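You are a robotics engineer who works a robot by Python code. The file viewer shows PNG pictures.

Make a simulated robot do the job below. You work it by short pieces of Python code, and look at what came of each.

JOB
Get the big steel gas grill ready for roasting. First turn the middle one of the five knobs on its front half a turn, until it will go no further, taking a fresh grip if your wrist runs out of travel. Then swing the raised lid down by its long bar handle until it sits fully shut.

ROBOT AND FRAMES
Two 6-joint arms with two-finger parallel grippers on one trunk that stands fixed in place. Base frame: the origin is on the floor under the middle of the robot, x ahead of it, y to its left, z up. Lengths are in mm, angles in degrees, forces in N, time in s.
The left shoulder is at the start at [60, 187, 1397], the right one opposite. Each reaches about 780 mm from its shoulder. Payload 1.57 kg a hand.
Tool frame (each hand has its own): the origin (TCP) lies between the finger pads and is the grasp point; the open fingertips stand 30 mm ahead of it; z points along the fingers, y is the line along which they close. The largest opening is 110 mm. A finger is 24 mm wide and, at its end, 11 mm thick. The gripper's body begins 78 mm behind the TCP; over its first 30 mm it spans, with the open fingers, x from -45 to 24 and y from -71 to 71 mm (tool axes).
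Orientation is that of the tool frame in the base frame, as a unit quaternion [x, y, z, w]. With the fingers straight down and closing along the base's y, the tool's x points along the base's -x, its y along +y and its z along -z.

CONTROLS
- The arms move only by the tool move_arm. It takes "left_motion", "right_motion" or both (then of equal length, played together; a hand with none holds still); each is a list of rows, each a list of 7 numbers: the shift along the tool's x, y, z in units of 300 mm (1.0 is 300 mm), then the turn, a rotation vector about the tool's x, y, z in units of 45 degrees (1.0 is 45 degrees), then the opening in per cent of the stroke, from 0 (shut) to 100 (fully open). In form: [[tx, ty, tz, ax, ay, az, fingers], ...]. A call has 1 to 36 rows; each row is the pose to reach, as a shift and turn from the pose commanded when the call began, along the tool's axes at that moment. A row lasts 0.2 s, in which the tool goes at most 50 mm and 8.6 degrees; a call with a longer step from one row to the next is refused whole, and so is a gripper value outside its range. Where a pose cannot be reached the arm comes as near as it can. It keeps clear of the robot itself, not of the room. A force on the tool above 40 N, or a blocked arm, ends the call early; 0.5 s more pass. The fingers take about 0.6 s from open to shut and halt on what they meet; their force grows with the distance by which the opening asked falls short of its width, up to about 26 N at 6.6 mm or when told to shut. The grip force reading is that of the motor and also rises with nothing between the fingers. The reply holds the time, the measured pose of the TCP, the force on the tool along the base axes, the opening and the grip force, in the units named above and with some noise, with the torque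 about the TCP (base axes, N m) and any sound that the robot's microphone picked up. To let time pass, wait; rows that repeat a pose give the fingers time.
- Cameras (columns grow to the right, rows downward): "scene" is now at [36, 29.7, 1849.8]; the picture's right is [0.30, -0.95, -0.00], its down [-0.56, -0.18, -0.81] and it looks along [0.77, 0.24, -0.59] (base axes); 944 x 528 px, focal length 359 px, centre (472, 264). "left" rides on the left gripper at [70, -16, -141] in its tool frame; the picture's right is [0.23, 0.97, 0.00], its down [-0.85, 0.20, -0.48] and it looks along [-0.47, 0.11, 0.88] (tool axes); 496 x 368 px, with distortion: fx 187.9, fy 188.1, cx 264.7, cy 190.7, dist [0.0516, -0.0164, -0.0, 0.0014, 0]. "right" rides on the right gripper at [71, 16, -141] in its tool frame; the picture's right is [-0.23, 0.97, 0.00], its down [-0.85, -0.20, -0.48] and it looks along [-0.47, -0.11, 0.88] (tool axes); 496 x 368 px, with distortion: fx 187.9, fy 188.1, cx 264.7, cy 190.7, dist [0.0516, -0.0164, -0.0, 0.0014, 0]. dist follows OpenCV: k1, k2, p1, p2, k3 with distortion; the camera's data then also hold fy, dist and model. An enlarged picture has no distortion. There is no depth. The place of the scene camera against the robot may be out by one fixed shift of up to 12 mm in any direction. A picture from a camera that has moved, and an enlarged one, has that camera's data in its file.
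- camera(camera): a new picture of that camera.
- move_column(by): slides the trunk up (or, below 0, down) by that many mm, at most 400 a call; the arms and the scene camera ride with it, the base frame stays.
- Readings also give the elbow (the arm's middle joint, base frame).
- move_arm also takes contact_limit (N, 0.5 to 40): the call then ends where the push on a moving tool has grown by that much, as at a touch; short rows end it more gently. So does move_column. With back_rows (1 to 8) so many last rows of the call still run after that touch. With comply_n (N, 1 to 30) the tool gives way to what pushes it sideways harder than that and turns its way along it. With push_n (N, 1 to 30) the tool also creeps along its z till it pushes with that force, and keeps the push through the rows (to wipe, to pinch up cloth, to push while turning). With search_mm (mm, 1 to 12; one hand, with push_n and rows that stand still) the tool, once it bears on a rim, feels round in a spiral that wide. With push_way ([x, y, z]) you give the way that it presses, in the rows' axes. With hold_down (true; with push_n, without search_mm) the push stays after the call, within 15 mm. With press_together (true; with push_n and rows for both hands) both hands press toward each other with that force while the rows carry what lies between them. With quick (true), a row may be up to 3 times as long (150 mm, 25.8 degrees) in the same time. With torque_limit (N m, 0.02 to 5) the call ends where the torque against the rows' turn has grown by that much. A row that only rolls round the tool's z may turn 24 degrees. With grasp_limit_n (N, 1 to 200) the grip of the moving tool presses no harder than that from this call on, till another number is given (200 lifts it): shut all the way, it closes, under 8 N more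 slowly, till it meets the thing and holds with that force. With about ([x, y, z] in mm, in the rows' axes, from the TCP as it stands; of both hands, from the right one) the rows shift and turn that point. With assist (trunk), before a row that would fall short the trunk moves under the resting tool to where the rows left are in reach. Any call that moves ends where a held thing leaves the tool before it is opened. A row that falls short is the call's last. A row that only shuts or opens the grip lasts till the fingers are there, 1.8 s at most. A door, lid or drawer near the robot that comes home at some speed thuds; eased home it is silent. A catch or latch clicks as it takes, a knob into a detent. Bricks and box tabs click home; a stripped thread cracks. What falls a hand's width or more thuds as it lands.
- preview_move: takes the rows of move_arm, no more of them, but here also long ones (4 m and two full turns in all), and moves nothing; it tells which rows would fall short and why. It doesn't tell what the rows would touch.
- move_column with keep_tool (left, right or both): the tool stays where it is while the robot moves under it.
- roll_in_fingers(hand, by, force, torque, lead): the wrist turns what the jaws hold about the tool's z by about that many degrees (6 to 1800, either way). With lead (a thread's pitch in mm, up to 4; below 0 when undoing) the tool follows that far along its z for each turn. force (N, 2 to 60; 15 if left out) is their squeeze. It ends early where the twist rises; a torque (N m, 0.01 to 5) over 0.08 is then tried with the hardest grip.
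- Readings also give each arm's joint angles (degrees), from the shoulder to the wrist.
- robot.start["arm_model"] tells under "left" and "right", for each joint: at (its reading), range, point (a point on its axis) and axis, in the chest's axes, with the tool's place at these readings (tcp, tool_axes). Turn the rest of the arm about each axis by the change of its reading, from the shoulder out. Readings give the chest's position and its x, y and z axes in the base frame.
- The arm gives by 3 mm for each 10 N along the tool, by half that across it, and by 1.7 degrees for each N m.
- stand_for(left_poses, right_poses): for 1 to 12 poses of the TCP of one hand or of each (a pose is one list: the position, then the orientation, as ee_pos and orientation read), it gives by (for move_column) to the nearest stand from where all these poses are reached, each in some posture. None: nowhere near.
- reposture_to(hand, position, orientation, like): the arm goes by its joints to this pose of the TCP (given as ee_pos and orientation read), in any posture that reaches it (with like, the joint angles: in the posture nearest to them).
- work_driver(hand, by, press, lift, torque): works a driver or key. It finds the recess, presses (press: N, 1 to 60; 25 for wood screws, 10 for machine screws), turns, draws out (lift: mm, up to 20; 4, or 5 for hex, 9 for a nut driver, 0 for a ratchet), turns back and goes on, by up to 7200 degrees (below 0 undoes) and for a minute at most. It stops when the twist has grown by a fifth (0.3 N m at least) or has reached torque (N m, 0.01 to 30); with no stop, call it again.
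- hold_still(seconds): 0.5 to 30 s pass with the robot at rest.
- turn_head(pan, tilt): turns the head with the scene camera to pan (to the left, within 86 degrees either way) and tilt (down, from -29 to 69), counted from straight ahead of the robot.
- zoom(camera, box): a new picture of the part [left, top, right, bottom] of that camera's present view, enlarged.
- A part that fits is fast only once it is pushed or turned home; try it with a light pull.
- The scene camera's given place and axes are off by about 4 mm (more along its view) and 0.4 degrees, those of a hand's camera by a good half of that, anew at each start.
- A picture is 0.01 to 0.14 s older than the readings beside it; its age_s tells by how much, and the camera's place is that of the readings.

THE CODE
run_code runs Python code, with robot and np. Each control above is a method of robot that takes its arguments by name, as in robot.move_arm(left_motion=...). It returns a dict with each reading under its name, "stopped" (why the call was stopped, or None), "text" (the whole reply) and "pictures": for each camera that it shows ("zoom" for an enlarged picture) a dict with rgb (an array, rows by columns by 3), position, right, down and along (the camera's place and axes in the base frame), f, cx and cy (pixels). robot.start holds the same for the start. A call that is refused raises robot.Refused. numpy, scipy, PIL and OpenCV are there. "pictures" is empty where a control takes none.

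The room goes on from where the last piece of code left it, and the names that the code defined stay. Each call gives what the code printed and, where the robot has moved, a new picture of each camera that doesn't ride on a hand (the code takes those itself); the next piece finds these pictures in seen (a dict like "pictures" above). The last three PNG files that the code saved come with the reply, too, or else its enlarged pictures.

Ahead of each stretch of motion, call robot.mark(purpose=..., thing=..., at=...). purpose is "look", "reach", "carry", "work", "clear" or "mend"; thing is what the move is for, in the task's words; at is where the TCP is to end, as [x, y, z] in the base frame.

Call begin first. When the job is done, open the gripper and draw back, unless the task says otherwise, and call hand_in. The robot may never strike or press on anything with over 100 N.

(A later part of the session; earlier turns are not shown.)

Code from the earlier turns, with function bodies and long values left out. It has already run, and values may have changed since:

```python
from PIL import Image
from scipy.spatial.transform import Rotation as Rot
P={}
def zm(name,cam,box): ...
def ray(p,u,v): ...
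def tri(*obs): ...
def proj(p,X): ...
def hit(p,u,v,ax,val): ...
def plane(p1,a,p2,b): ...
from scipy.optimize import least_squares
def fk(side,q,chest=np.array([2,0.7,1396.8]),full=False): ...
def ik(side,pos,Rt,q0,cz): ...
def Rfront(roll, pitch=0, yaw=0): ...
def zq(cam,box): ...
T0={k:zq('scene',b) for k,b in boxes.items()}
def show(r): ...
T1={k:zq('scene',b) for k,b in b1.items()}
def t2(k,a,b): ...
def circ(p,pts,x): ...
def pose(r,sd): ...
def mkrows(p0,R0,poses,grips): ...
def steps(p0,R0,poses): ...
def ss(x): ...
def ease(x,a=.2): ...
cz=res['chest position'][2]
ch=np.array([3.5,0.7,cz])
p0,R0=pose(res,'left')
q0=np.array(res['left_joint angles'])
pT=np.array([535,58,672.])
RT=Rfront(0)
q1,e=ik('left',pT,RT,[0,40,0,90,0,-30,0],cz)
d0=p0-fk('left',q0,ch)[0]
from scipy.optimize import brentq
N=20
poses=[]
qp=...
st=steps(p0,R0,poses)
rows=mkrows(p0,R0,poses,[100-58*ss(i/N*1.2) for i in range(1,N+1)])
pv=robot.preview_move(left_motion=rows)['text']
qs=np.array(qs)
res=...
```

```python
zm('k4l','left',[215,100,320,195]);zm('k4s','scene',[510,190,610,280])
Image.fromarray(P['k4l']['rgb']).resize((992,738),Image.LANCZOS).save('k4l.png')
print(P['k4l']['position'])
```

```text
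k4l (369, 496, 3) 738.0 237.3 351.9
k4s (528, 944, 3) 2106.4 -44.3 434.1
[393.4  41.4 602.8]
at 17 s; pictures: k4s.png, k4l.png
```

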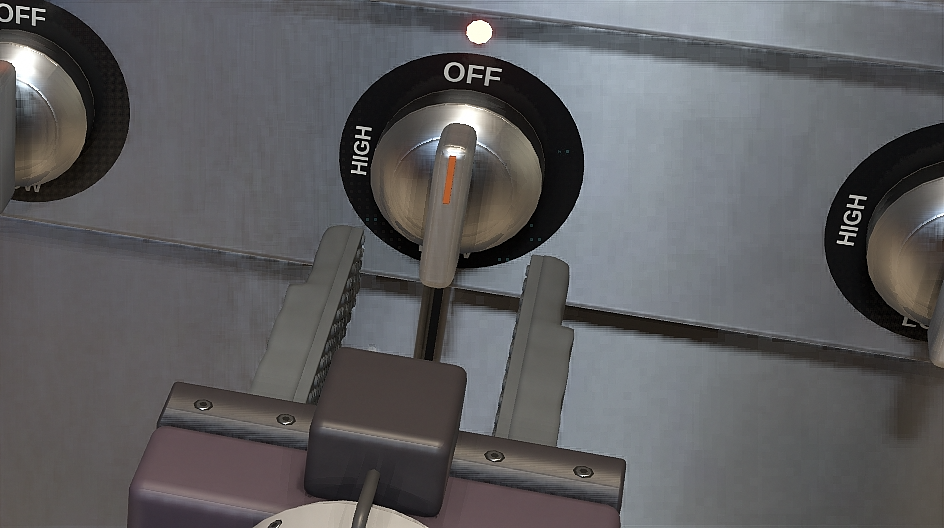

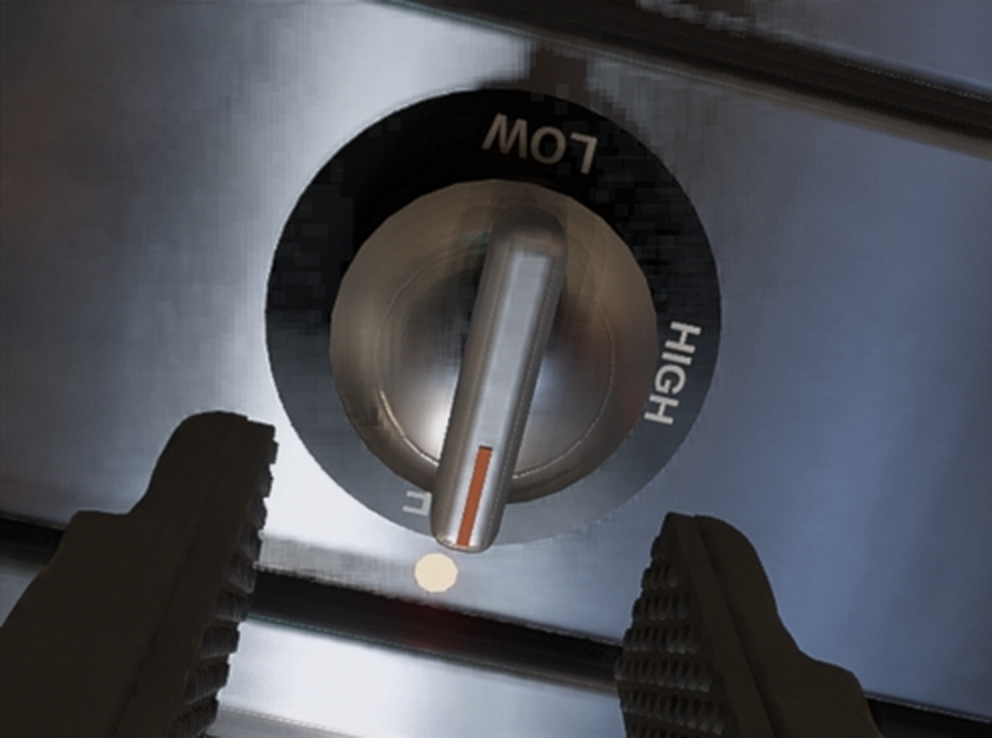

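```python
K4=P['k4l']
print('mark hands',tri((K4,474.5/2,497/2),(P['k2l'],481/2,312/2)))
print('mark hands all',tri((K4,474.5/2,497/2),(P['k2l'],481/2,312/2),(P['zl2'],256,192),(P['zr2'],231,188)))
print('mark hand+scene',tri((K4,474.5/2,497/2),(P['k3s'],461,294)))
print('HIGH',tri((K4,672/2,374/2),(P['k2l'],709/2,527/2)))
for x in(645,648,651):
    print(x,circ(K4,[(u/2,v/2) for u,v in[(500,88),(266,318),(721,305),(340,147),(655,150),(330,477),(660,470)]],x)[0])
for x in(604,607,610):
    print(x,'mark',hit(K4,474.5/2,497/2,0,x),'mark ends',hit(K4,485/2,448/2,0,x),hit(K4,464/2,546/2,0,x),'bottom',hit(K4,530/2,245/2,0,x+1))
pl,Rl=pose(res,'left')
for sg in(1,-1):
    X=pl+Rl@np.array([0,sg*46.5/2,30]);print('tip',X,2*proj(K4,X),proj(P['k4s'],X))
# heading of the panel from the indicator lamps
L4=P['l4']
print([hit(L4,u/2,v/2,0,648) for u,v in[(92,256),(299,300),(519,348),(709,387),(863,419)]])
```

```text
mark hands (array([608.8,  58.9, 683.1]), [0.8085271757157747, 0.8085271757157875])
mark hands all (array([608.4,  60.2, 684.9]), [2.052162089038263, 1.762982579467858, 2.9693702524344836, 5.194444922205282])
mark hand+scene (array([606.9,  57.6, 682.2]), [1.9791841147413098, 1.9791841147412952])
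HIGH (array([648.6,  90.9, 667.7]), [0.8079605679375518, 0.8079605679375894])
645 [ 59.1 666.6  38.9]
648 [ 59.4 667.3  39.4]
651 [ 59.6 668.1  39.9]
604 mark [604.   59.3 681.1] mark ends [604.   59.1 673.2] [604.   59.6 689.3] bottom [605.   58.4 643.4]
607 mark [607.   59.6 682.2] mark ends [607.   59.3 674.2] [607.   59.8 690.5] bottom [608.   58.7 644. ]
610 mark [610.   59.8 683.4] mark ends [610.   59.6 675.3] [610.   60.1 691.7] bottom [611.   58.9 644.5]
tip [564.5  82.2 674.7] [660.3 601. ] [335.4 258.4]
tip [564.5  35.7 674.7] [300.2 523.3] [499.  283.9]
[array([ 648. , -218.6,  714.7]), array([648. , -94.6, 713.9]), array([648. ,  59. , 713.9]), array([648. , 208.5, 712.7]), array([648. , 337.1, 712.3])]
at 17 s; pictures: none, as the robot has not moved
```

```python
def tool(X): return Rl.T@(X-pl)
for n,uv in[('tip -y',(275,427)),('tip +y',(668,514))]:
    X=hit(K4,uv[0]/2,uv[1]/2,0,564.5);print(n,X,tool(X))
for n,uv in[('tip +y',(363,227)),('tip -y',(532,256))]:
    X=hit(P['k4s'],*uv,0,564.5);print('scene',n,X,tool(X))
print('scene mark',hit(P['k4s'],449.5,180,0,608.5))
# screws on the hand's rail should be symmetric about the tool's y=0
for uv in[(277,435),(405,456),(677,502),(780,522)]:
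    o,d=ray(L4,uv[0]/2,uv[1]/2);o=tool(o);d=Rl.T@d
    print([ (o+d*(xx-o[0])/d[0]).round(1).tolist() for xx in(16,20,24)])
for uv in[(203,405),(286,420),(495,456),(583,471)]:
    o,d=ray(P['k4s'],*uv);o=tool(o);d=Rl.T@d
    print('scene',(o+d*(-20-o[0])/d[0]).round(1).tolist())
```

```text
tip -y [564.5  30.6 663.2] [ 11.5 -28.3  29.9]
tip +y [564.5  79.7 663.1] [11.5 20.8 29.9]
scene tip +y [564.5  75.6 686.3] [-11.6  16.6  30.1]
scene tip -y [564.5  28.2 685.4] [-10.6 -30.7  30. ]
scene mark [608.5  55.8 681.3]
[[16.0, -55.1, -81.1], [20.0, -52.4, -85.5], [24.0, -49.6, -89.9]]
[[16.0, -30.7, -80.9], [20.0, -29.7, -85.4], [24.0, -28.7, -89.8]]
[[16.0, 29.0, -80.0], [20.0, 25.7, -84.5], [24.0, 22.3, -89.0]]
[[16.0, 53.4, -80.2], [20.0, 48.3, -84.7], [24.0, 43.1, -89.2]]
scene [-20.0, 40.0, -80.0]
scene [-20.0, 19.4, -80.2]
scene [-20.0, -30.5, -80.0]
scene [-20.0, -50.8, -79.8]
at 17 s; pictures: none, as the robot has not moved
```

```python
def line(p0,R0,p1,R1,N,f=ease):
    rv=Rot.from_matrix(R0.T@R1).as_rotvec()
    return [(p0+(p1-p0)*float(f(i/N)),R0@Rot.from_rotvec(rv*float(f(i/N))).as_matrix()) for i in range(1,N+1)]
robot.mark(purpose='reach',thing='middle knob of the grill',at=[595,62.5,667])
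p0,R0=pose(res,'left');pG=np.array([595,62.5,667.])
N=7
poses=line(p0,R0,pG,Rfront(0),N)
for i in range(N):
    w=float(ss((i+1)/N*1.5));poses[i][0][1:]=p0[1:]+(pG-p0)[1:]*w
rows=mkrows(p0,R0,poses,list(np.linspace(41,28,N)))
res=robot.move_arm(left_motion=rows,contact_limit=8);show(res)
if res['stopped'] is None:
    res=robot.move_arm(left_motion=[[0,0,0,0,0,0,0]]);show(res)
zm('k5l','left',[200,110,330,215]);zm('k5s','scene',[510,185,610,275])
Image.fromarray(P['k5l']['rgb']).resize((992,738),Image.LANCZOS).save('k5l.png')
```

```text
stopped None t 20.4 chest [1.0, 0.4, 539.3]
left [594.6, 62.7, 666.1] [-0.001, 0.707, 0.0, 0.707] F [0.0, -0.1, -0.6] T [-0.03, 0.03, -0.03] w 30.1 0.0 q [-23.4, 15.1, 0.0, 116.3, 33.1, -46.6, -24.2]
right [488.8, -187.7, 439.4] [0.001, 1.0, 0.001, 0.0] F [0.0, 0.1, -0.3] T [0.01, 0.01, 0.02] w 110.1 0.1 q [0.0, 34.0, 0.0, 81.0, 0.0, 65.0, 0.0]
stopped None t 21.1 chest [0.9, 0.7, 539.3]
left [594.8, 63.4, 665.8] [-0.001, 0.707, 0.0, 0.707] F [-0.6, 3.7, -0.8] T [-0.05, -0.13, 0.03] w 10.9 26.4 q [-23.3, 15.0, 0.0, 116.4, 33.2, -46.5, -24.2]
right [488.8, -187.6, 439.5] [0.001, 1.0, 0.001, 0.0] F [-0.5, 0.1, 0.0] T [0.01, 0.0, 0.01] w 110.1 0.0 q [0.0, 34.0, 0.0, 81.0, 0.0, 65.0, 0.0]
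k5l (369, 496, 3) 665.4 247.1 282.9
k5s (528, 944, 3) 2106.4 -44.3 463.5
at 21 s; pictures: scene, k5s.png, k5l.png
```

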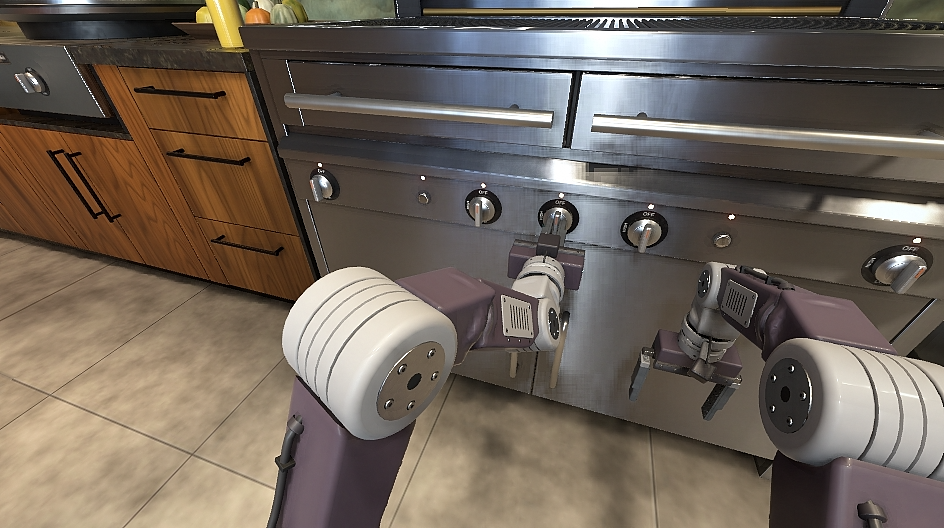

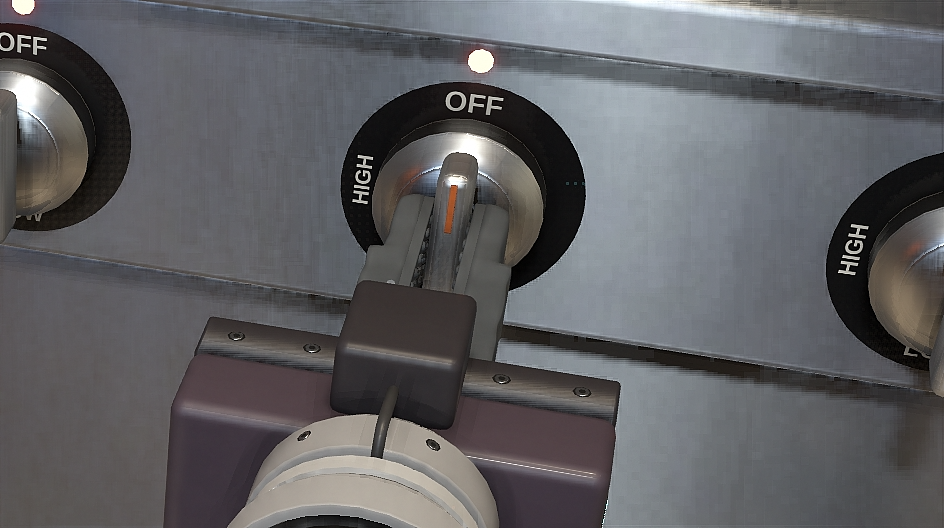

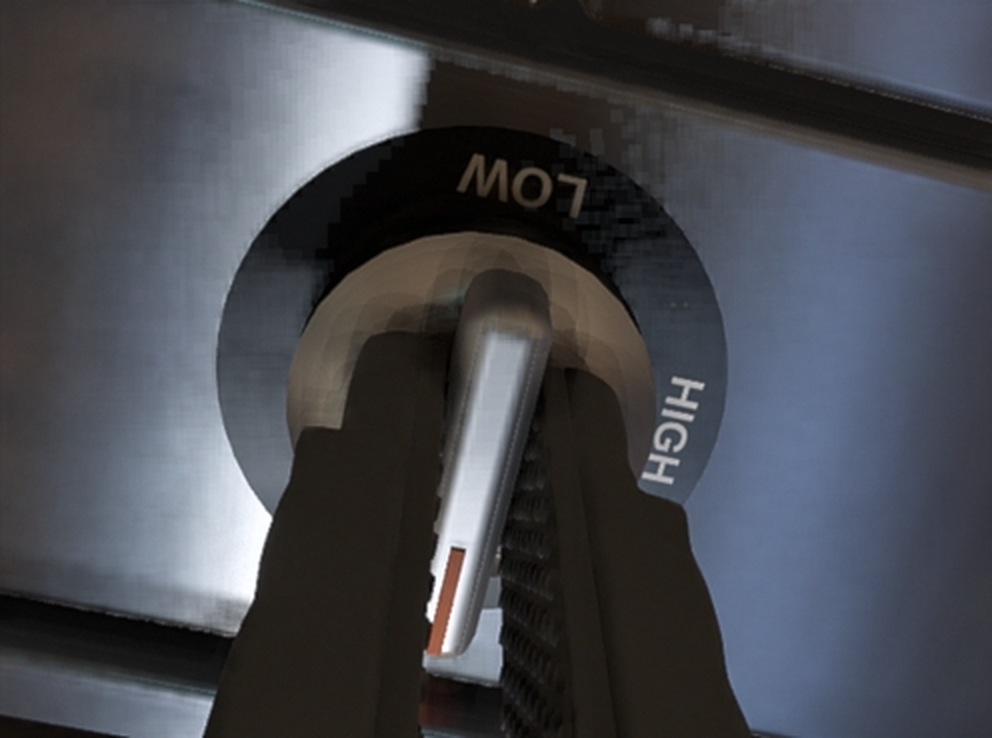

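```python
robot.mark(purpose='work',thing='middle knob of the grill',at=[595,63,666])
angs=[3,8,16,26,38,50,62,74,86,98,110,122,134,145,154,162,168,172,175,177.5,180,182,184,186,188]
rows=[[-0.4/300*min(1,a/20),0.8/300*min(1,a/20),0,0,0,-a/45,0] for a in angs]
print(robot.preview_move(left_motion=rows)['text'])
res=robot.move_arm(left_motion=rows,torque_limit=0.35);print(res['text'])
pl,Rl=pose(res,'left');print('roll',np.degrees(Rot.from_matrix(Rfront(0).T@Rl).as_rotvec()))
zm('k6l','left',[200,110,330,215]);zm('k6s','scene',[510,185,610,275])
Image.fromarray(P['k6l']['rgb']).resize((992,738),Image.LANCZOS).save('k6l.png')
```

```text
every row is in reach
time_s: 26.1
left_ee_pos: [595.1, 63.2, 670.3]
left_orientation: [0.705, 0.001, 0.709, 0.0]
left_contact_force: [-1.7, -1.0, -1.2]
left_torque: [0.07, 0.03, -0.24]
left_gripper_width: 10.9
left_gripper_force: 26.0
left_joint angles: [-23.1, 14.6, 0.0, 116.2, 33.0, -46.1, 155.7]
left_elbow: [157.1, 149.2, 805.7]
right_ee_pos: [488.8, -187.7, 439.4]
right_orientation: [0.001, 1.0, 0.001, 0.0]
right_contact_force: [-0.4, 0.5, 0.0]
right_torque: [-0.04, 0.02, -0.01]
right_gripper_width: 110.1
right_gripper_force: 0.1
right_joint angles: [0.0, 34.1, 0.0, 80.9, 0.0, 65.1, 0.0]
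right_elbow: [249.8, -185.6, 759.7]
left joints allow a turn about the tool's z of: [320.0, -10.0]
trunk travel left (down, up): [-68.0, 922.0]
chest position: [0.8, 0.4, 539.2]
chest axes: [[1.0, 0.0, -0.0012], [0.0, 1.0, 0.0003], [0.0012, -0.0003, 1.0]]
head pan, tilt: [17.6, 36.1]
stopped in row 23 (left hand): the torque grew by the amount asked; the commanded pose is now the measured one
roll [ -0.5   0.1 179.9]
k6l (369, 496, 3) 665.4 247.1 282.9
k6s (528, 944, 3) 2106.4 -44.3 463.5
at 26 s; pictures: scene, k6s.png, k6l.png
```

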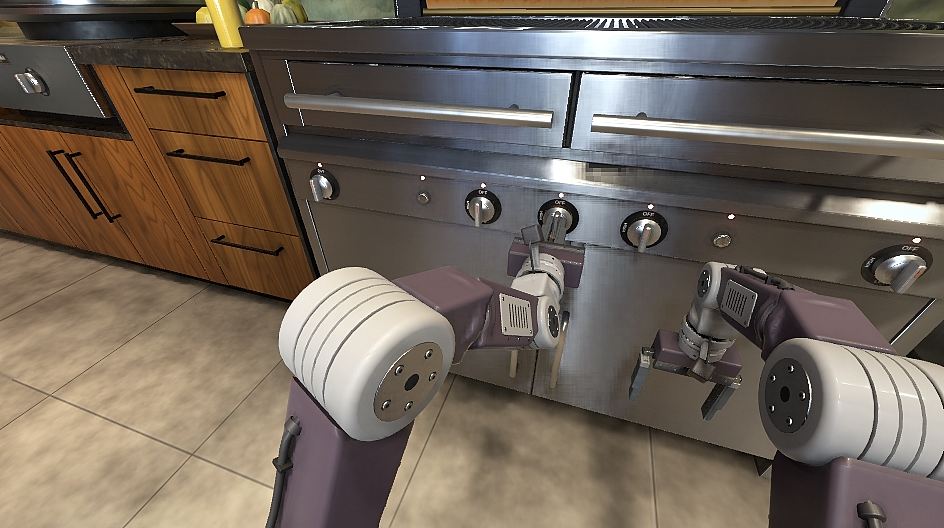

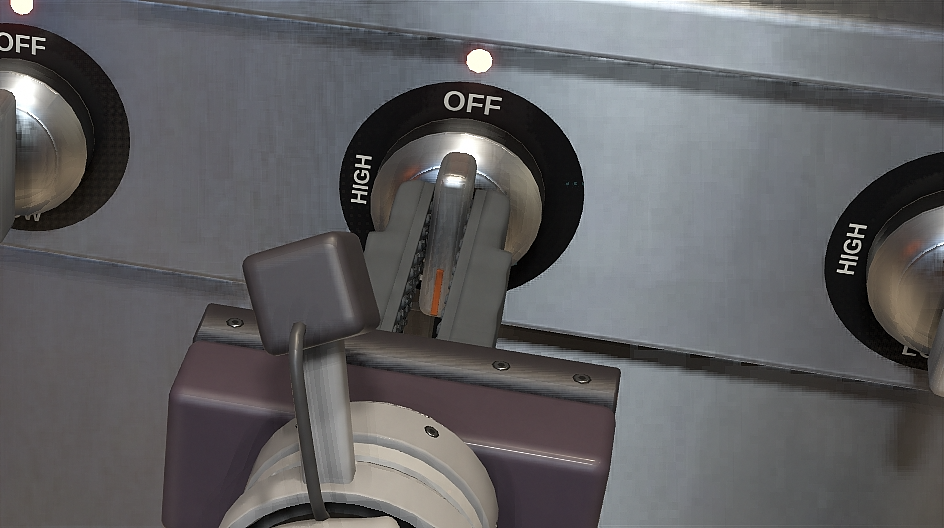

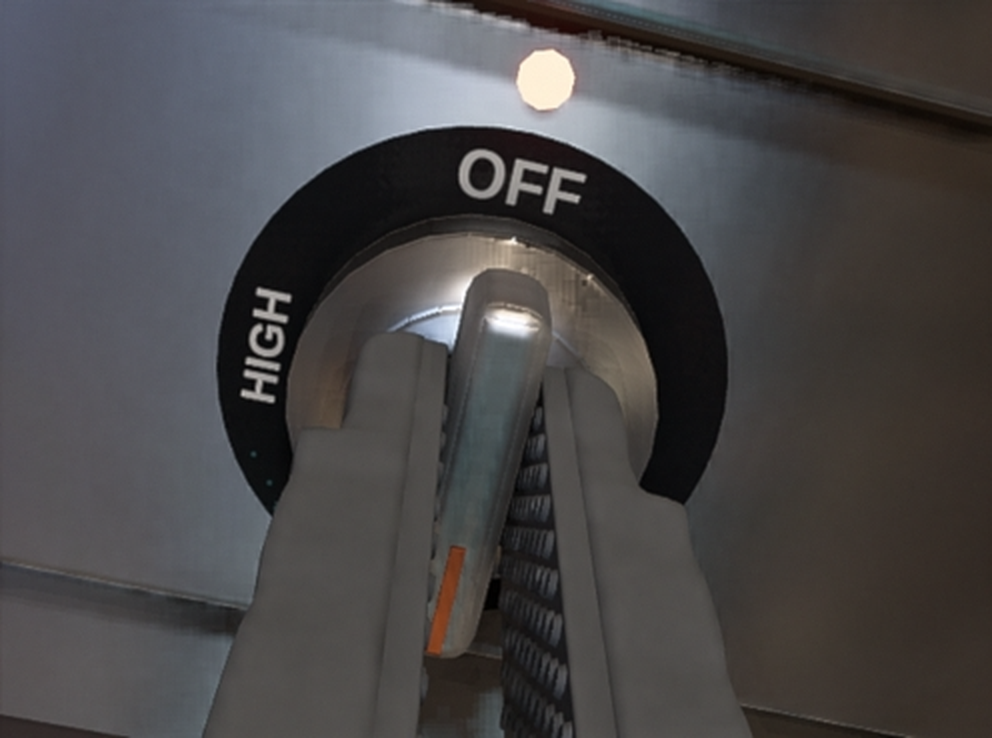

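```python
Hg=np.array([1219,1338.]);Hd=np.array([663,1746.])
rad=np.linalg.norm(Hd-Hg);a0=np.degrees(np.arctan2(Hd[1]-Hg[1],Hg[0]-Hd[0]));print(rad,a0)
def bar(th,y,Hg=None,rad_=None,a0_=None):
    Hg=globals()['Hg'] if Hg is None else Hg
    a=np.radians((a0 if a0_ is None else a0_)-th);r_=rad if rad_ is None else rad_
    return np.array([Hg[0]-r_*np.cos(a),y,Hg[1]+r_*np.sin(a)])
def arc(side,cz,y,f0,f1,roll,qi,yaw=0):
    out=[];q=qi
    for th in np.linspace(0,63,10):
        f=f0+(f1-f0)*th/63;Rt=Rfront(roll,f,yaw)
        q,e=ik(side,bar(th,y)-5*Rt[:,2],Rt,q,cz);out.append(np.r_[q,e])
    return np.array(out)
for cz,y,f0,f1 in[(1440,-30,12,8),(1440,0,10,10),(1420,0,5,5),(1450,20,10,12)]:
  for roll in(90,-90):
    o=arc('right',cz,y,f0,f1,roll,[-20,30,0,40,-40,40,0])
    print(cz,y,f0,f1,roll);print(np.round(o[[0,2,4,6,8,9]][:,[0,1,3,4,5,6,7]]).astype(int).tolist())
```

```text
689.6375859826667 36.2717035864177
1440 -30 12 8 90
[[-24, 30, 38, -36, 41, 124, 0], [-28, 8, 96, -76, 27, 172, 30], [-27, 11, 110, -72, 20, 172, 97], [-25, 34, 103, -70, 16, 172, 155], [-38, 116, 2, -75, 57, 172, 148], [-29, 121, 2, -75, 34, 172, 127]]
1440 -30 12 8 -90
[[-24, 30, 38, -36, 41, -56, 0], [-30, 8, 106, -109, 31, 28, 0], [-34, 22, 132, -140, 59, 73, 0], [-35, 58, 126, -146, 84, 92, 0], [-31, 93, 90, -149, 84, 91, 0], [-28, 112, 57, -151, 72, 84, 0]]
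1440 0 10 10 90
[[-28, 33, 34, -43, 42, 129, 0], [-33, 12, 91, -75, 31, 172, 34], [-32, 15, 106, -71, 26, 172, 98], [-30, 37, 98, -68, 22, 172, 151], [-41, 115, 2, -73, 56, 172, 136], [-32, 120, 2, -73, 35, 172, 115]]
1440 0 10 10 -90
[[-28, 33, 34, -43, 42, -51, 0], [-34, 11, 103, -107, 35, 28, 0], [-39, 25, 127, -134, 59, 70, 0], [-39, 58, 122, -141, 80, 90, 0], [-35, 92, 87, -145, 79, 89, 0], [-32, 111, 54, -145, 67, 81, 0]]
1420 0 5 5 90
[[-28, 32, 38, -49, 38, 135, 0], [-33, 11, 90, -77, 32, 172, 42], [-33, 12, 105, -73, 27, 172, 106], [-31, 34, 99, -69, 23, 172, 161], [-42, 114, 2, -76, 60, 172, 147], [-34, 119, 2, -75, 40, 172, 130]]
1420 0 5 5 -90
[[-28, 32, 38, -49, 38, -45, 0], [-34, 11, 103, -115, 38, 34, 0], [-39, 25, 128, -136, 64, 71, 0], [-40, 58, 122, -140, 85, 90, 0], [-36, 92, 87, -144, 84, 90, 0], [-32, 112, 54, -146, 73, 82, 0]]
1450 20 10 12 90
[[-30, 35, 33, -46, 43, 133, 0], [-35, 15, 89, -75, 34, 172, 36], [-35, 18, 102, -69, 29, 172, 98], [-33, 41, 93, -66, 25, 172, 147], [-42, 115, 2, -72, 55, 172, 125], [-33, 120, 2, -72, 34, 172, 106]]
1450 20 10 12 -90
[[-30, 35, 33, -46, 43, -47, 0], [-37, 14, 101, -106, 38, 27, 0], [-42, 27, 124, -130, 59, 68, 0], [-42, 59, 118, -137, 77, 88, 0], [-38, 93, 83, -141, 75, 87, 0], [-35, 114, 47, -141, 62, 78, 0]]
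at 26 s; pictures: none, as the robot has not moved
```

```python
cz=res['chest position'][2];ch=np.array([3.5,0.7,cz])
p0,R0=pose(res,'left');q0=np.array(res['left_joint angles'])
d0=p0-fk('left',q0,ch)[0]
pA=p0+np.array([-50,0,0.]);qA,e=ik('left',pA-d0,R0,q0,cz)
pE=np.array([410,215,600.])
poses=[(p0+np.array([-d,0,0.]),R0) for d in(0,5,17,33,50)];grips=[30,32,34,36,38]
N=17;qp=qA.copy();qs=[]
for i in range(1,N+1):
    u=i/N;q=qp.copy()
    q[5]=qA[5]+(62-qA[5])*ease(u)
    q[4]=qA[4]*(1-ss(u/.46));q[6]=qA[6]+(165-qA[6])*ss(u/.46)
    pt=pA+(pE-pA)*np.array([.35*(1-(1-u)**4)+.65*ss(u)**1.3,ease(u),1-(1-ease(u))**1.5])
    def g(a):
        qq=q.copy();qq[[0,1,3]]=a;return fk('left',qq,ch)[0]+d0-pt
    q[[0,1,3]]=least_squares(g,q[[0,1,3]]).x;qp=q;qs.append(q)
    p,Rt=fk('left',q,ch);poses.append((p+d0,Rt));grips.append(38+62*float(ss(u)));print(i,q,p+d0)
st=steps(p0,R0,poses);print(st);qs=np.array(qs)
rows=mkrows(p0,R0,poses,grips)
pv=robot.preview_move(left_motion=rows)['text'];print(pv)
if 'every row is in reach' in pv and st[1]<8.55 and qs[:,3].max()<143 and qs[:,1].min()>-16:
    robot.mark(purpose='clear',thing='middle knob of the grill',at=pE.tolist())
    res=robot.move_arm(left_motion=rows);show(res)
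    zm('k7s','scene',[450,170,700,270]);zm('k7t','scene',[525,190,590,245])
```

```text
1 [-27.    4.4   0.  129.7  35.  -49.3 155.1] [534.7  64.8 669.2]
2 [-24.9   1.3   0.  132.5  30.6 -45.6 156.4] [525.2  69.8 665.8]
3 [-21.4  -2.3   0.  134.6  24.6 -39.6 158.1] [516.1  78.  660.3]
4 [-17.3  -5.9   0.  135.6  17.7 -31.5 160. ] [507.2  88.9 653.2]
5 [-13.6  -9.    0.  135.6  10.8 -23.2 161.9] [498.1 100.  646.3]
6 [-10.8 -11.5   0.  134.8   5.  -14.9 163.6] [488.9 111.2 639.8]
7 [ -8.9 -13.6   0.  133.4   1.1  -6.7 164.7] [479.4 122.4 633.5]
8 [ -7.5 -15.    0.  131.5   0.    1.6 165. ] [469.9 133.5 627.6]
9 [ -6.1 -15.9   0.  129.1   0.    9.9 165. ] [460.3 144.7 622.2]
10 [ -4.6 -16.    0.  126.3   0.   18.2 165. ] [450.9 155.8 617.1]
11 [ -3.1 -15.4   0.  122.8   0.   26.4 165. ] [441.9 167.  612.5]
12 [ -1.4 -14.    0.  118.8   0.   34.7 165. ] [433.4 178.2 608.4]
13 [  0.3 -11.8   0.  114.3   0.   43.  165. ] [425.8 189.3 604.9]
14 [  2.1  -8.9   0.  109.2   0.   51.1 165. ] [419.3 200.2 602.1]
15 [  3.4  -6.5   0.  105.2   0.   57.1 165. ] [414.4 208.4 600.6]
16 [  4.3  -4.9   0.  102.7   0.   60.8 165. ] [411.1 213.4 600.1]
17 [  4.5  -4.4   0.  101.9   0.   62.  165. ] [410. 215. 600.]
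(np.float64(17.0), np.float64(6.181182075706726))
every row is in reach
at 26 s; pictures: scene
```

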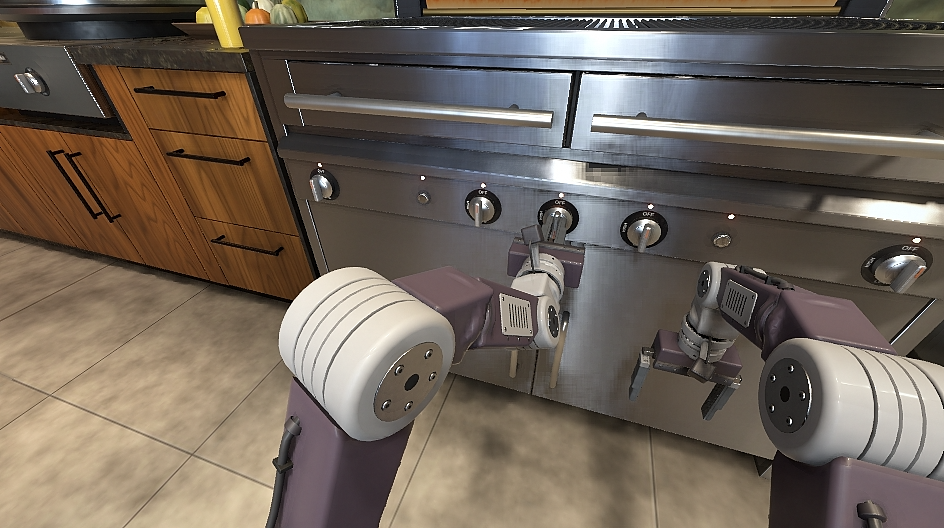

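```python
pE=np.array([412,215,585.])
poses=[(p0+np.array([-d,0,0.]),R0) for d in(0,5,17,33,50)];grips=[30,32,34,36,38]
N=15;qp=qA.copy();qs=[]
for i in range(1,N+1):
    u=i/N;q=qp.copy()
    q[5]=qA[5]+(62-qA[5])*ease(u,.12)
    q[4]=qA[4]*(1-ss(u/.46));q[6]=qA[6]+(165-qA[6])*ss(u/.46)
    pt=pA+(pE-pA)*np.array([.27*(1-(1-u)**5)+.73*ss(u)**1.7,ease(u),1-(1-ease(u))**1.7])
    def g(a):
        qq=q.copy();qq[[0,1,3]]=a;return fk('left',qq,ch)[0]+d0-pt
    q[[0,1,3]]=least_squares(g,q[[0,1,3]]).x;qp=q;qs.append(q)
    p,Rt=fk('left',q,ch);poses.append((p+d0,Rt));grips.append(38+62*float(ss(u)))
st=steps(p0,R0,poses);qs=np.array(qs);print(st,qs.min(0),qs.max(0))
rows=mkrows(p0,R0,poses,grips)
pv=robot.preview_move(left_motion=rows)['text'];print(pv)
if 'every row is in reach' in pv and st[1]<8.55 and qs[:,3].max()<143 and qs[:,1].min()>-15:
    robot.mark(purpose='clear',thing='middle knob of the grill',at=pE.tolist())
    res=robot.move_arm(left_motion=rows);show(res)
    zm('k7s','scene',[450,170,700,270]);zm('k7t','scene',[525,190,590,245])
```

```text
(np.float64(18.458065392219062), np.float64(6.410462316850706)) [-26.6 -11.7   0.  102.    0.  -48.1 155.3] [  4.5   4.    0.  133.1  34.5  62.  165. ]
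every row is in reach
stopped None t 30.7 chest [0.8, 0.6, 539.3]
left [412.4, 216.5, 584.2] [0.983, -0.091, 0.156, -0.025] F [-0.1, 0.0, -0.5] T [0.0, 0.0, 0.01] w 109.8 0.1 q [4.6, -2.0, 0.0, 102.1, 0.2, 61.7, 164.6]
right [488.9, -187.5, 439.4] [0.001, 1.0, 0.001, 0.0] F [0.3, 0.4, -1.1] T [-0.02, 0.0, -0.02] w 110.1 0.0 q [0.0, 34.1, 0.0, 80.9, 0.0, 65.0, 0.0]
k7s (528, 944, 3) 1355.7 83.1 430.1
k7t (528, 944, 3) 3446.8 -348.8 710.4
at 31 s; pictures: scene, k7s.png, k7t.png
```

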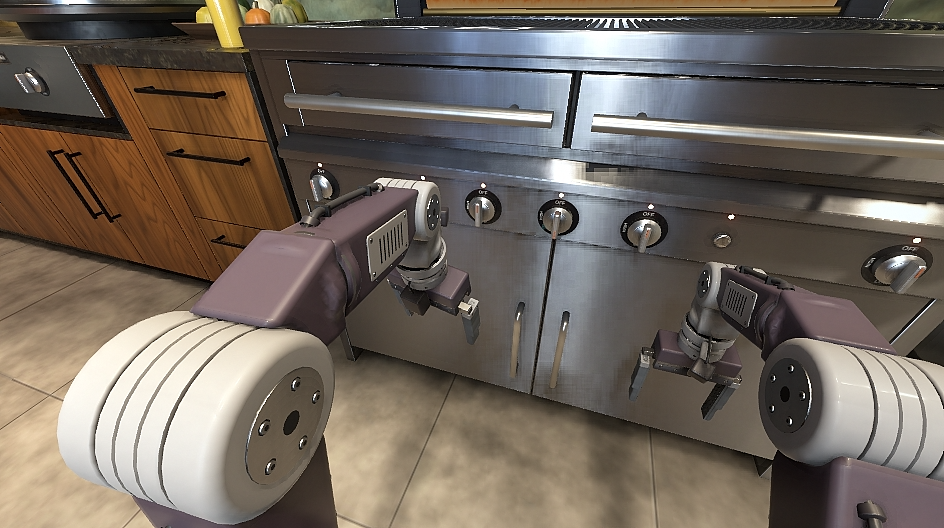

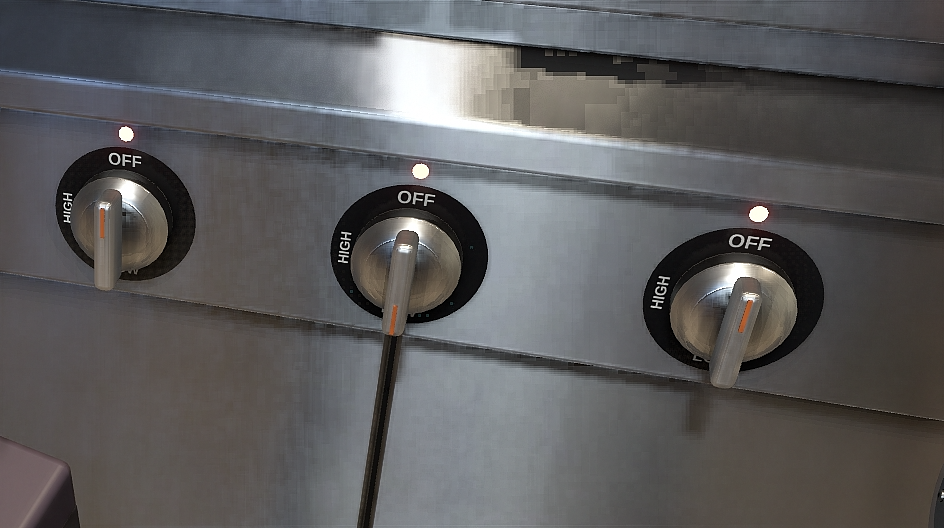

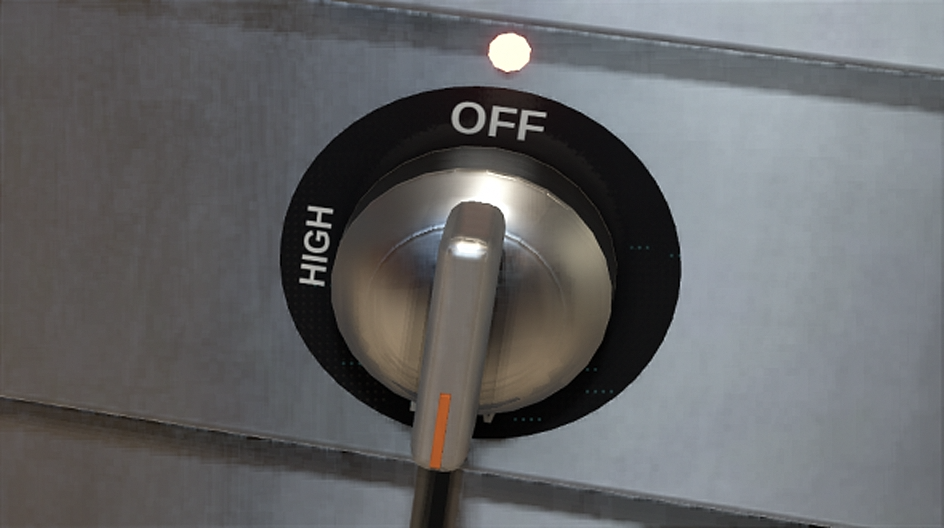

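```python
robot.mark(purpose='reach',thing='bar handle of the lid',at=[660,-10,1746])
for by in(400,400,96):
    res=robot.move_column(by=by)
    if res['stopped']: break
    if by==400: P['sup%d'%res['chest position'][2]]=robot.camera(camera='scene')['pictures']['scene']
show(res)
P['s8']=robot.camera(camera='scene')['pictures']['scene'];print(P['s8']['position'])
for n,X in[('hl',[669.7,439,1740.3]),('hr',[662,-318,1746]),('lc',[639,663,1661])]: print(n,proj(P['s8'],X))
T8={'hl':zq('scene',[345,70,445,135]),'hr':zq('scene',[755,100,885,170]),'lc':zq('scene',[255,80,355,145])}
for k in T8: Image.fromarray(T8[k]['rgb']).save('q_'+k+'.png')
```

```text
stopped None t 43.2 chest [0.7, -1.1, 1436.8]
left [412.4, 214.9, 1478.7] [0.983, -0.092, 0.155, -0.027] F [-0.1, 0.2, 0.0] T [0.0, -0.01, -0.05] w 109.8 0.1 q [4.6, -2.0, 0.0, 102.2, 0.2, 61.6, 164.6]
right [490.9, -188.5, 1334.6] [0.001, 1.0, 0.001, 0.0] F [-0.2, 0.1, -0.1] T [-0.02, 0.01, -0.02] w 110.1 0.0 q [0.0, 34.1, 0.0, 81.0, 0.0, 64.9, 0.0]
[  35.8   29.6 1889.1]
hl [366.2  99.3]
hr [860.  133.2]
lc [270.9 136. ]
at 43 s; pictures: scene, q_hl.png, q_hr.png, q_lc.png
```

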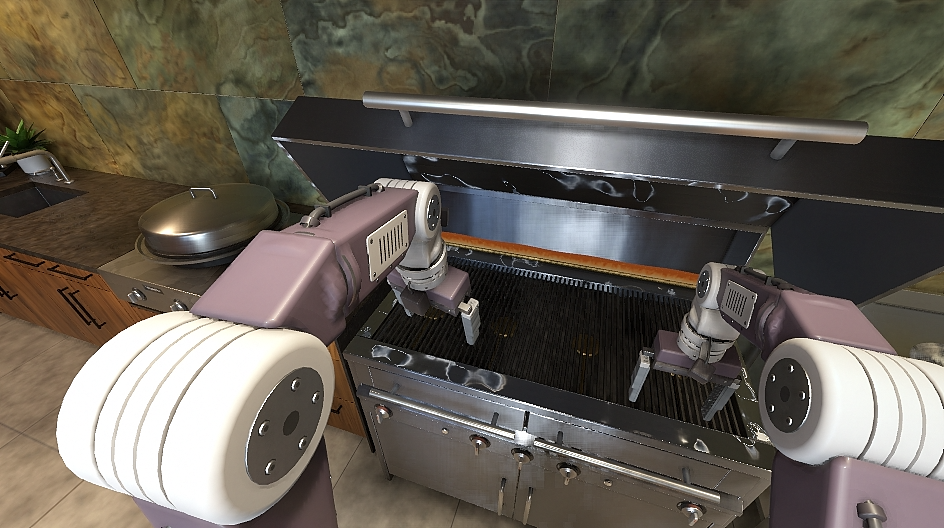

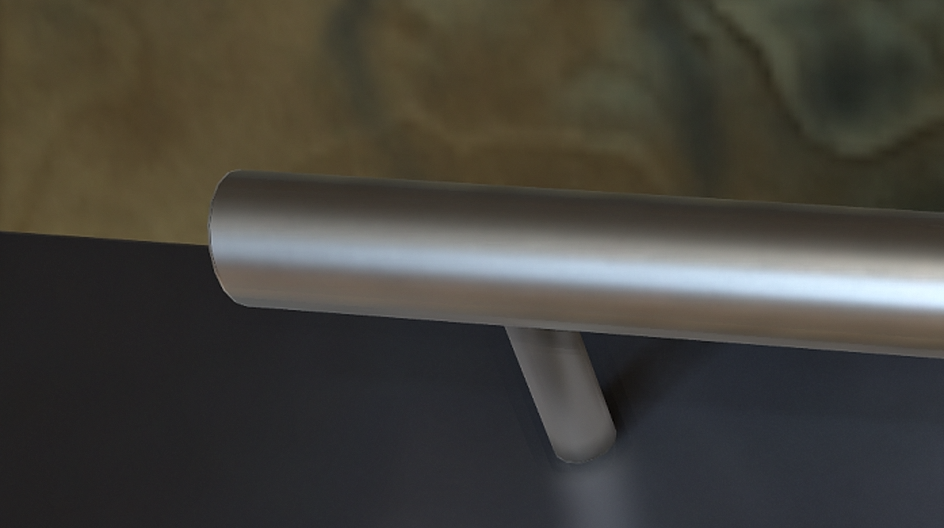

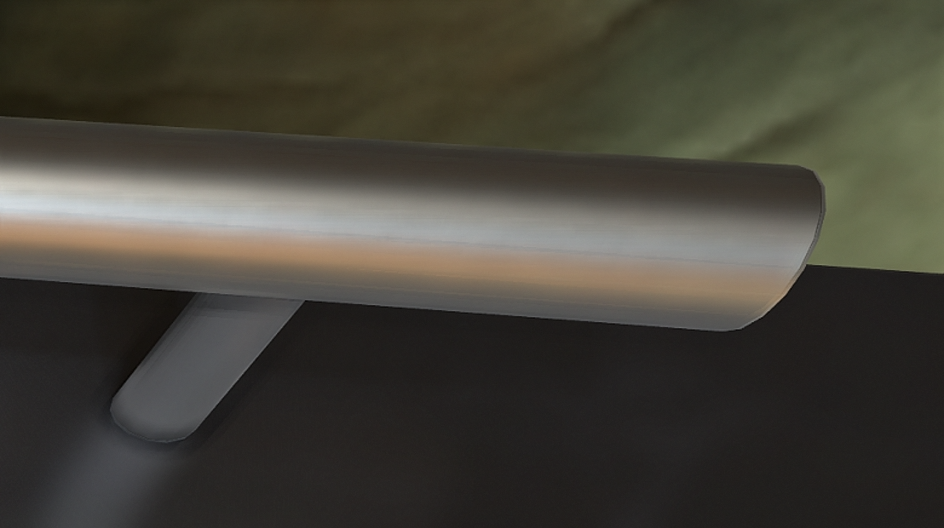

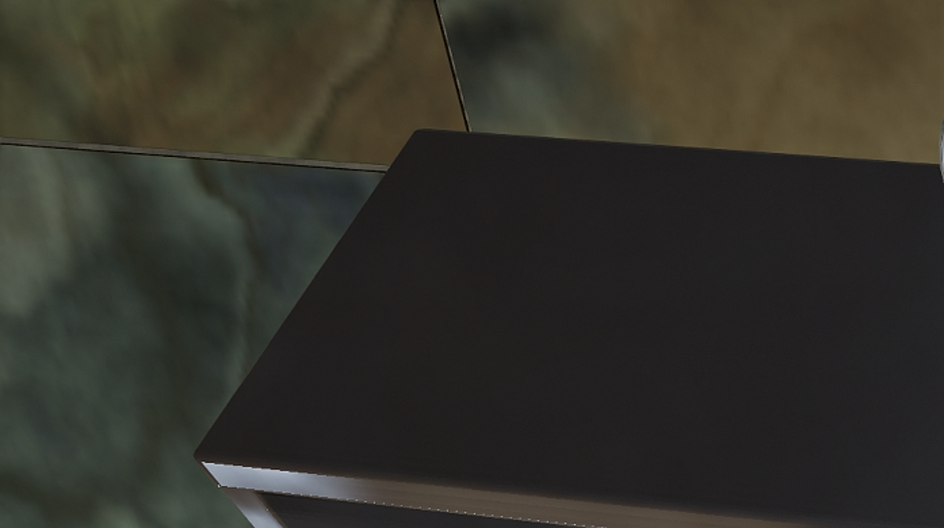

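```python
def t3(k,a,b,c): return tri((T0[k],*a),(T1[k],b[0],b[1]-528),(T8[k],*c))
print('handle L centre',t3('hl',(250.5,210),(266.5,691.5),(243,238)))
print('post L base',t3('hl',(608,432),(652,943),(585,447)))
print('handle R bot',t3('hr',(752,290),(845,765),(728,331)))
print('post R base',t3('hr',(143,407),(152,944),(156,420)))
print('lid corner',t3('lc',(183,417),(162,960),(195,455)),'top',t3('lc',(413,92),(413,638),(416,129)))
cz=res['chest position'][2];ch=np.array([3.5,0.7,cz])
p0,R0=pose(res,'right');q0=np.array(res['right_joint angles']);d0=p0-fk('right',q0,ch)[0];print(d0)
yH=-10;RH=Rfront(-90,10)
pP=np.array([664,yH,1745.])-75*RH[:,2]
q1,e=ik('right',pP,RH,[-28,30,0,40,-43,42,-51],cz);print(pP,q1,e)
N=20;poses=[];qp=q0
rv=Rot.from_matrix(R0.T@RH).as_rotvec()
for i in range(1,N+1):
    u=i/N;w=float(ease(u))
    pt=p0+(pP-p0)*np.array([w**2.2,w,1-(1-w)**1.35])
    Rt=R0@Rot.from_rotvec(rv*float(ease(u/.95))).as_matrix()
    qp,e=ik('right',pt-d0,Rt,qp,cz);poses.append((pt,Rt));print(i,qp,round(e,1),pt,pt+30*Rt[:,2])
print(steps(p0,R0,poses))
rows=mkrows(p0,R0,poses,[100-44*float(ss(i/N*1.1)) for i in range(1,N+1)])
print(robot.preview_move(right_motion=rows)['text'])
```

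```text
handle L centre (array([ 669.1,  438.2, 1740.4]), [0.2682671190926257, 0.9759030657868012, 0.7179107286402684])
post L base (array([ 689. ,  365.5, 1694.6]), [0.3499614202487904, 0.46327527952474823, 0.21775963362333509])
handle R bot (array([ 660.5, -318.4, 1732. ]), [0.10444506876320174, 0.803641881328249, 0.9035818131900316])
post R base (array([ 685. , -247.8, 1699.2]), [0.08806823498916629, 0.7771771546577251, 0.6977394941260937])
lid corner (array([ 639.2,  663.5, 1660.9]), [0.18085348728505451, 0.35093376078828836, 0.1700933922581702]) top (array([ 749. ,  664.3, 1718. ]), [0.04873600830269397, 0.2468363752579405, 0.260954997058227])
[-0.5 -1.8 -1.6]
[ 590.1  -10.  1758. ] [-31.4  14.5   0.   61.2 -53.7  39.5 -37.6] 4.831240933425591e-13
1 [-0.4 33.4  0.  81.2 -0.5 65.   0.1] 0.0 [ 490.9 -187.1 1339.1] [ 491.2 -187.3 1309.1]
2 [-1.9 31.2  0.  81.9 -2.3 64.8  0.4] 0.0 [ 490.9 -182.9 1352.4] [ 492.1 -184.  1322.4]
3 [-4.4 27.9  0.  82.8 -5.3 64.8  0.8] 0.0 [ 491.2 -175.9 1374.3] [ 493.8 -178.3 1344.5]
4 [-7.9 23.8  0.  83.3 -9.7 65.1  1.3] 0.0 [ 491.9 -166.2 1404.4] [ 496.7 -170.2 1375.1]
5 [-11.8  20.    0.   82.8 -14.6  66.1   1.4] 0.0 [ 493.4 -155.  1438.1] [ 500.7 -160.6 1409.5]
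6 [-15.7  17.    0.   81.8 -19.4  67.1   1. ] 0.0 [ 495.6 -143.9 1470.9] [ 505.4 -150.7 1443.3]
7 [-19.4  14.7   0.   80.3 -24.3  67.9  -0. ] 0.0 [ 498.6 -132.7 1502.7] [ 510.9 -140.5 1476.5]
8 [-22.8  13.    0.   78.6 -29.   68.4  -1.6] 0.0 [ 502.4 -121.6 1533.5] [ 517.2 -130.  1508.8]
9 [-26.   11.7   0.   76.8 -33.6  68.4  -3.8] 0.0 [ 507.  -110.4 1563.3] [ 524.2 -119.2 1540.4]
10 [-28.7  10.7   0.   75.1 -38.   67.7  -6.4] 0.0 [ 512.5  -99.2 1591.9] [ 532.1 -108.  1570.9]
11 [-30.9  10.1   0.   73.6 -42.1  66.3  -9.5] 0.0 [ 518.9  -88.1 1619.3] [ 540.6  -96.6 1600.4]
12 [-32.6   9.6   0.   72.2 -45.8  63.9 -13. ] 0.0 [ 526.2  -76.9 1645.4] [ 549.9  -84.7 1628.7]
13 [-33.6   9.4   0.   71.1 -49.   60.6 -16.7] 0.0 [ 534.4  -65.8 1670. ] [ 559.8  -72.6 1655.5]
14 [-34.    9.3   0.   70.2 -51.8  56.4 -20.6] 0.0 [ 543.6  -54.6 1692.9] [ 570.5  -60.2 1680.7]
15 [-33.8   9.4   0.   69.5 -54.   51.2 -24.6] 0.0 [ 553.7  -43.5 1713.8] [ 581.8  -47.5 1704. ]
16 [-33.   10.1   0.   68.1 -55.2  46.  -28.9] 0.0 [ 564.9  -32.3 1732.5] [ 593.8  -34.7 1724.7]
17 [-32.2  11.6   0.   65.5 -55.   42.3 -33.1] 0.0 [ 575.4  -22.6 1746.3] [ 604.7  -23.6 1739.9]
18 [-31.7  13.1   0.   63.2 -54.4  40.1 -36. ] 0.0 [ 583.4  -15.6 1754.1] [ 612.9  -15.9 1748.6]
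19 [-31.6  14.4   0.   61.1 -53.6  39.8 -37.7] 0.0 [ 588.4  -11.4 1757.4] [ 618.   -11.4 1752.2]
20 [-31.6  15.    0.   60.  -53.3  40.1 -38.1] 0.0 [ 590.1  -10.  1758. ] [ 619.7  -10.  1752.8]
(np.float64(35.49321983955831), np.float64(7.535547603407679))
every row is in reach
at 43 s; pictures: scene
```

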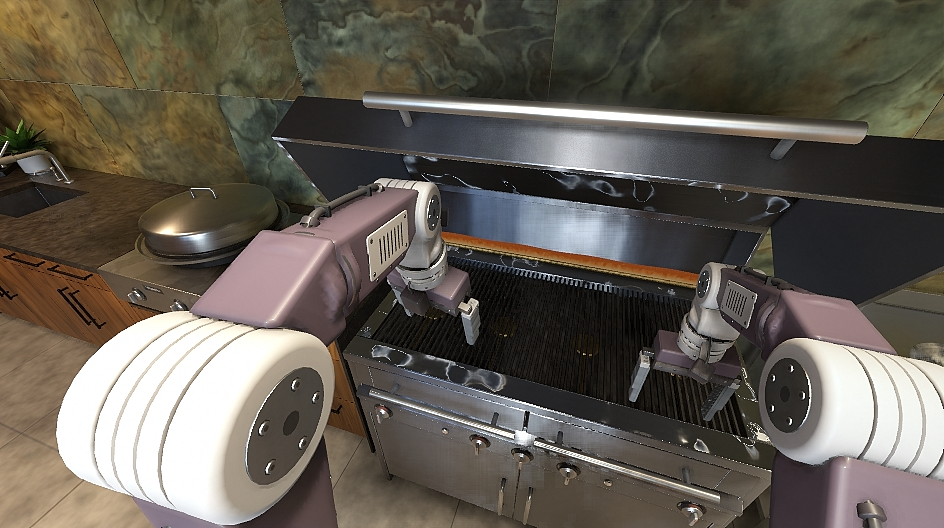

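```python
res=robot.move_arm(right_motion=rows);show(res)
P['r9']=robot.camera(camera='right')['pictures']['right']
Image.fromarray(P['r9']['rgb']).resize((992,736),Image.LANCZOS).save('r.png')
print(P['r9']['position'])
P['s9']=robot.camera(camera='scene')['pictures']['scene']
print(proj(P['s9'],pose(res,'right')[0]))
zm('h9s','scene',[510,70,690,190])
```

```text
stopped None t 48.2 chest [0.7, 0.3, 1436.8]
left [413.7, 216.5, 1480.0] [0.983, -0.092, 0.157, -0.026] F [0.4, 0.7, -0.1] T [-0.01, 0.02, 0.0] w 109.8 0.0 q [4.7, -2.0, 0.0, 102.1, 0.2, 61.7, 164.5]
right [587.9, -7.4, 1758.8] [0.542, -0.541, 0.455, -0.455] F [-0.5, 0.0, -0.2] T [0.03, -0.01, 0.01] w 63.1 0.1 q [-31.8, 14.7, 0.0, 60.3, -53.5, 40.2, -38.1]
[ 446.3  -78.3 1766.5]
[619.8 118.9]
h9s (528, 944, 3) 1579.8 -91.2 853.6
at 48 s; pictures: scene, r.png, h9s.png
```

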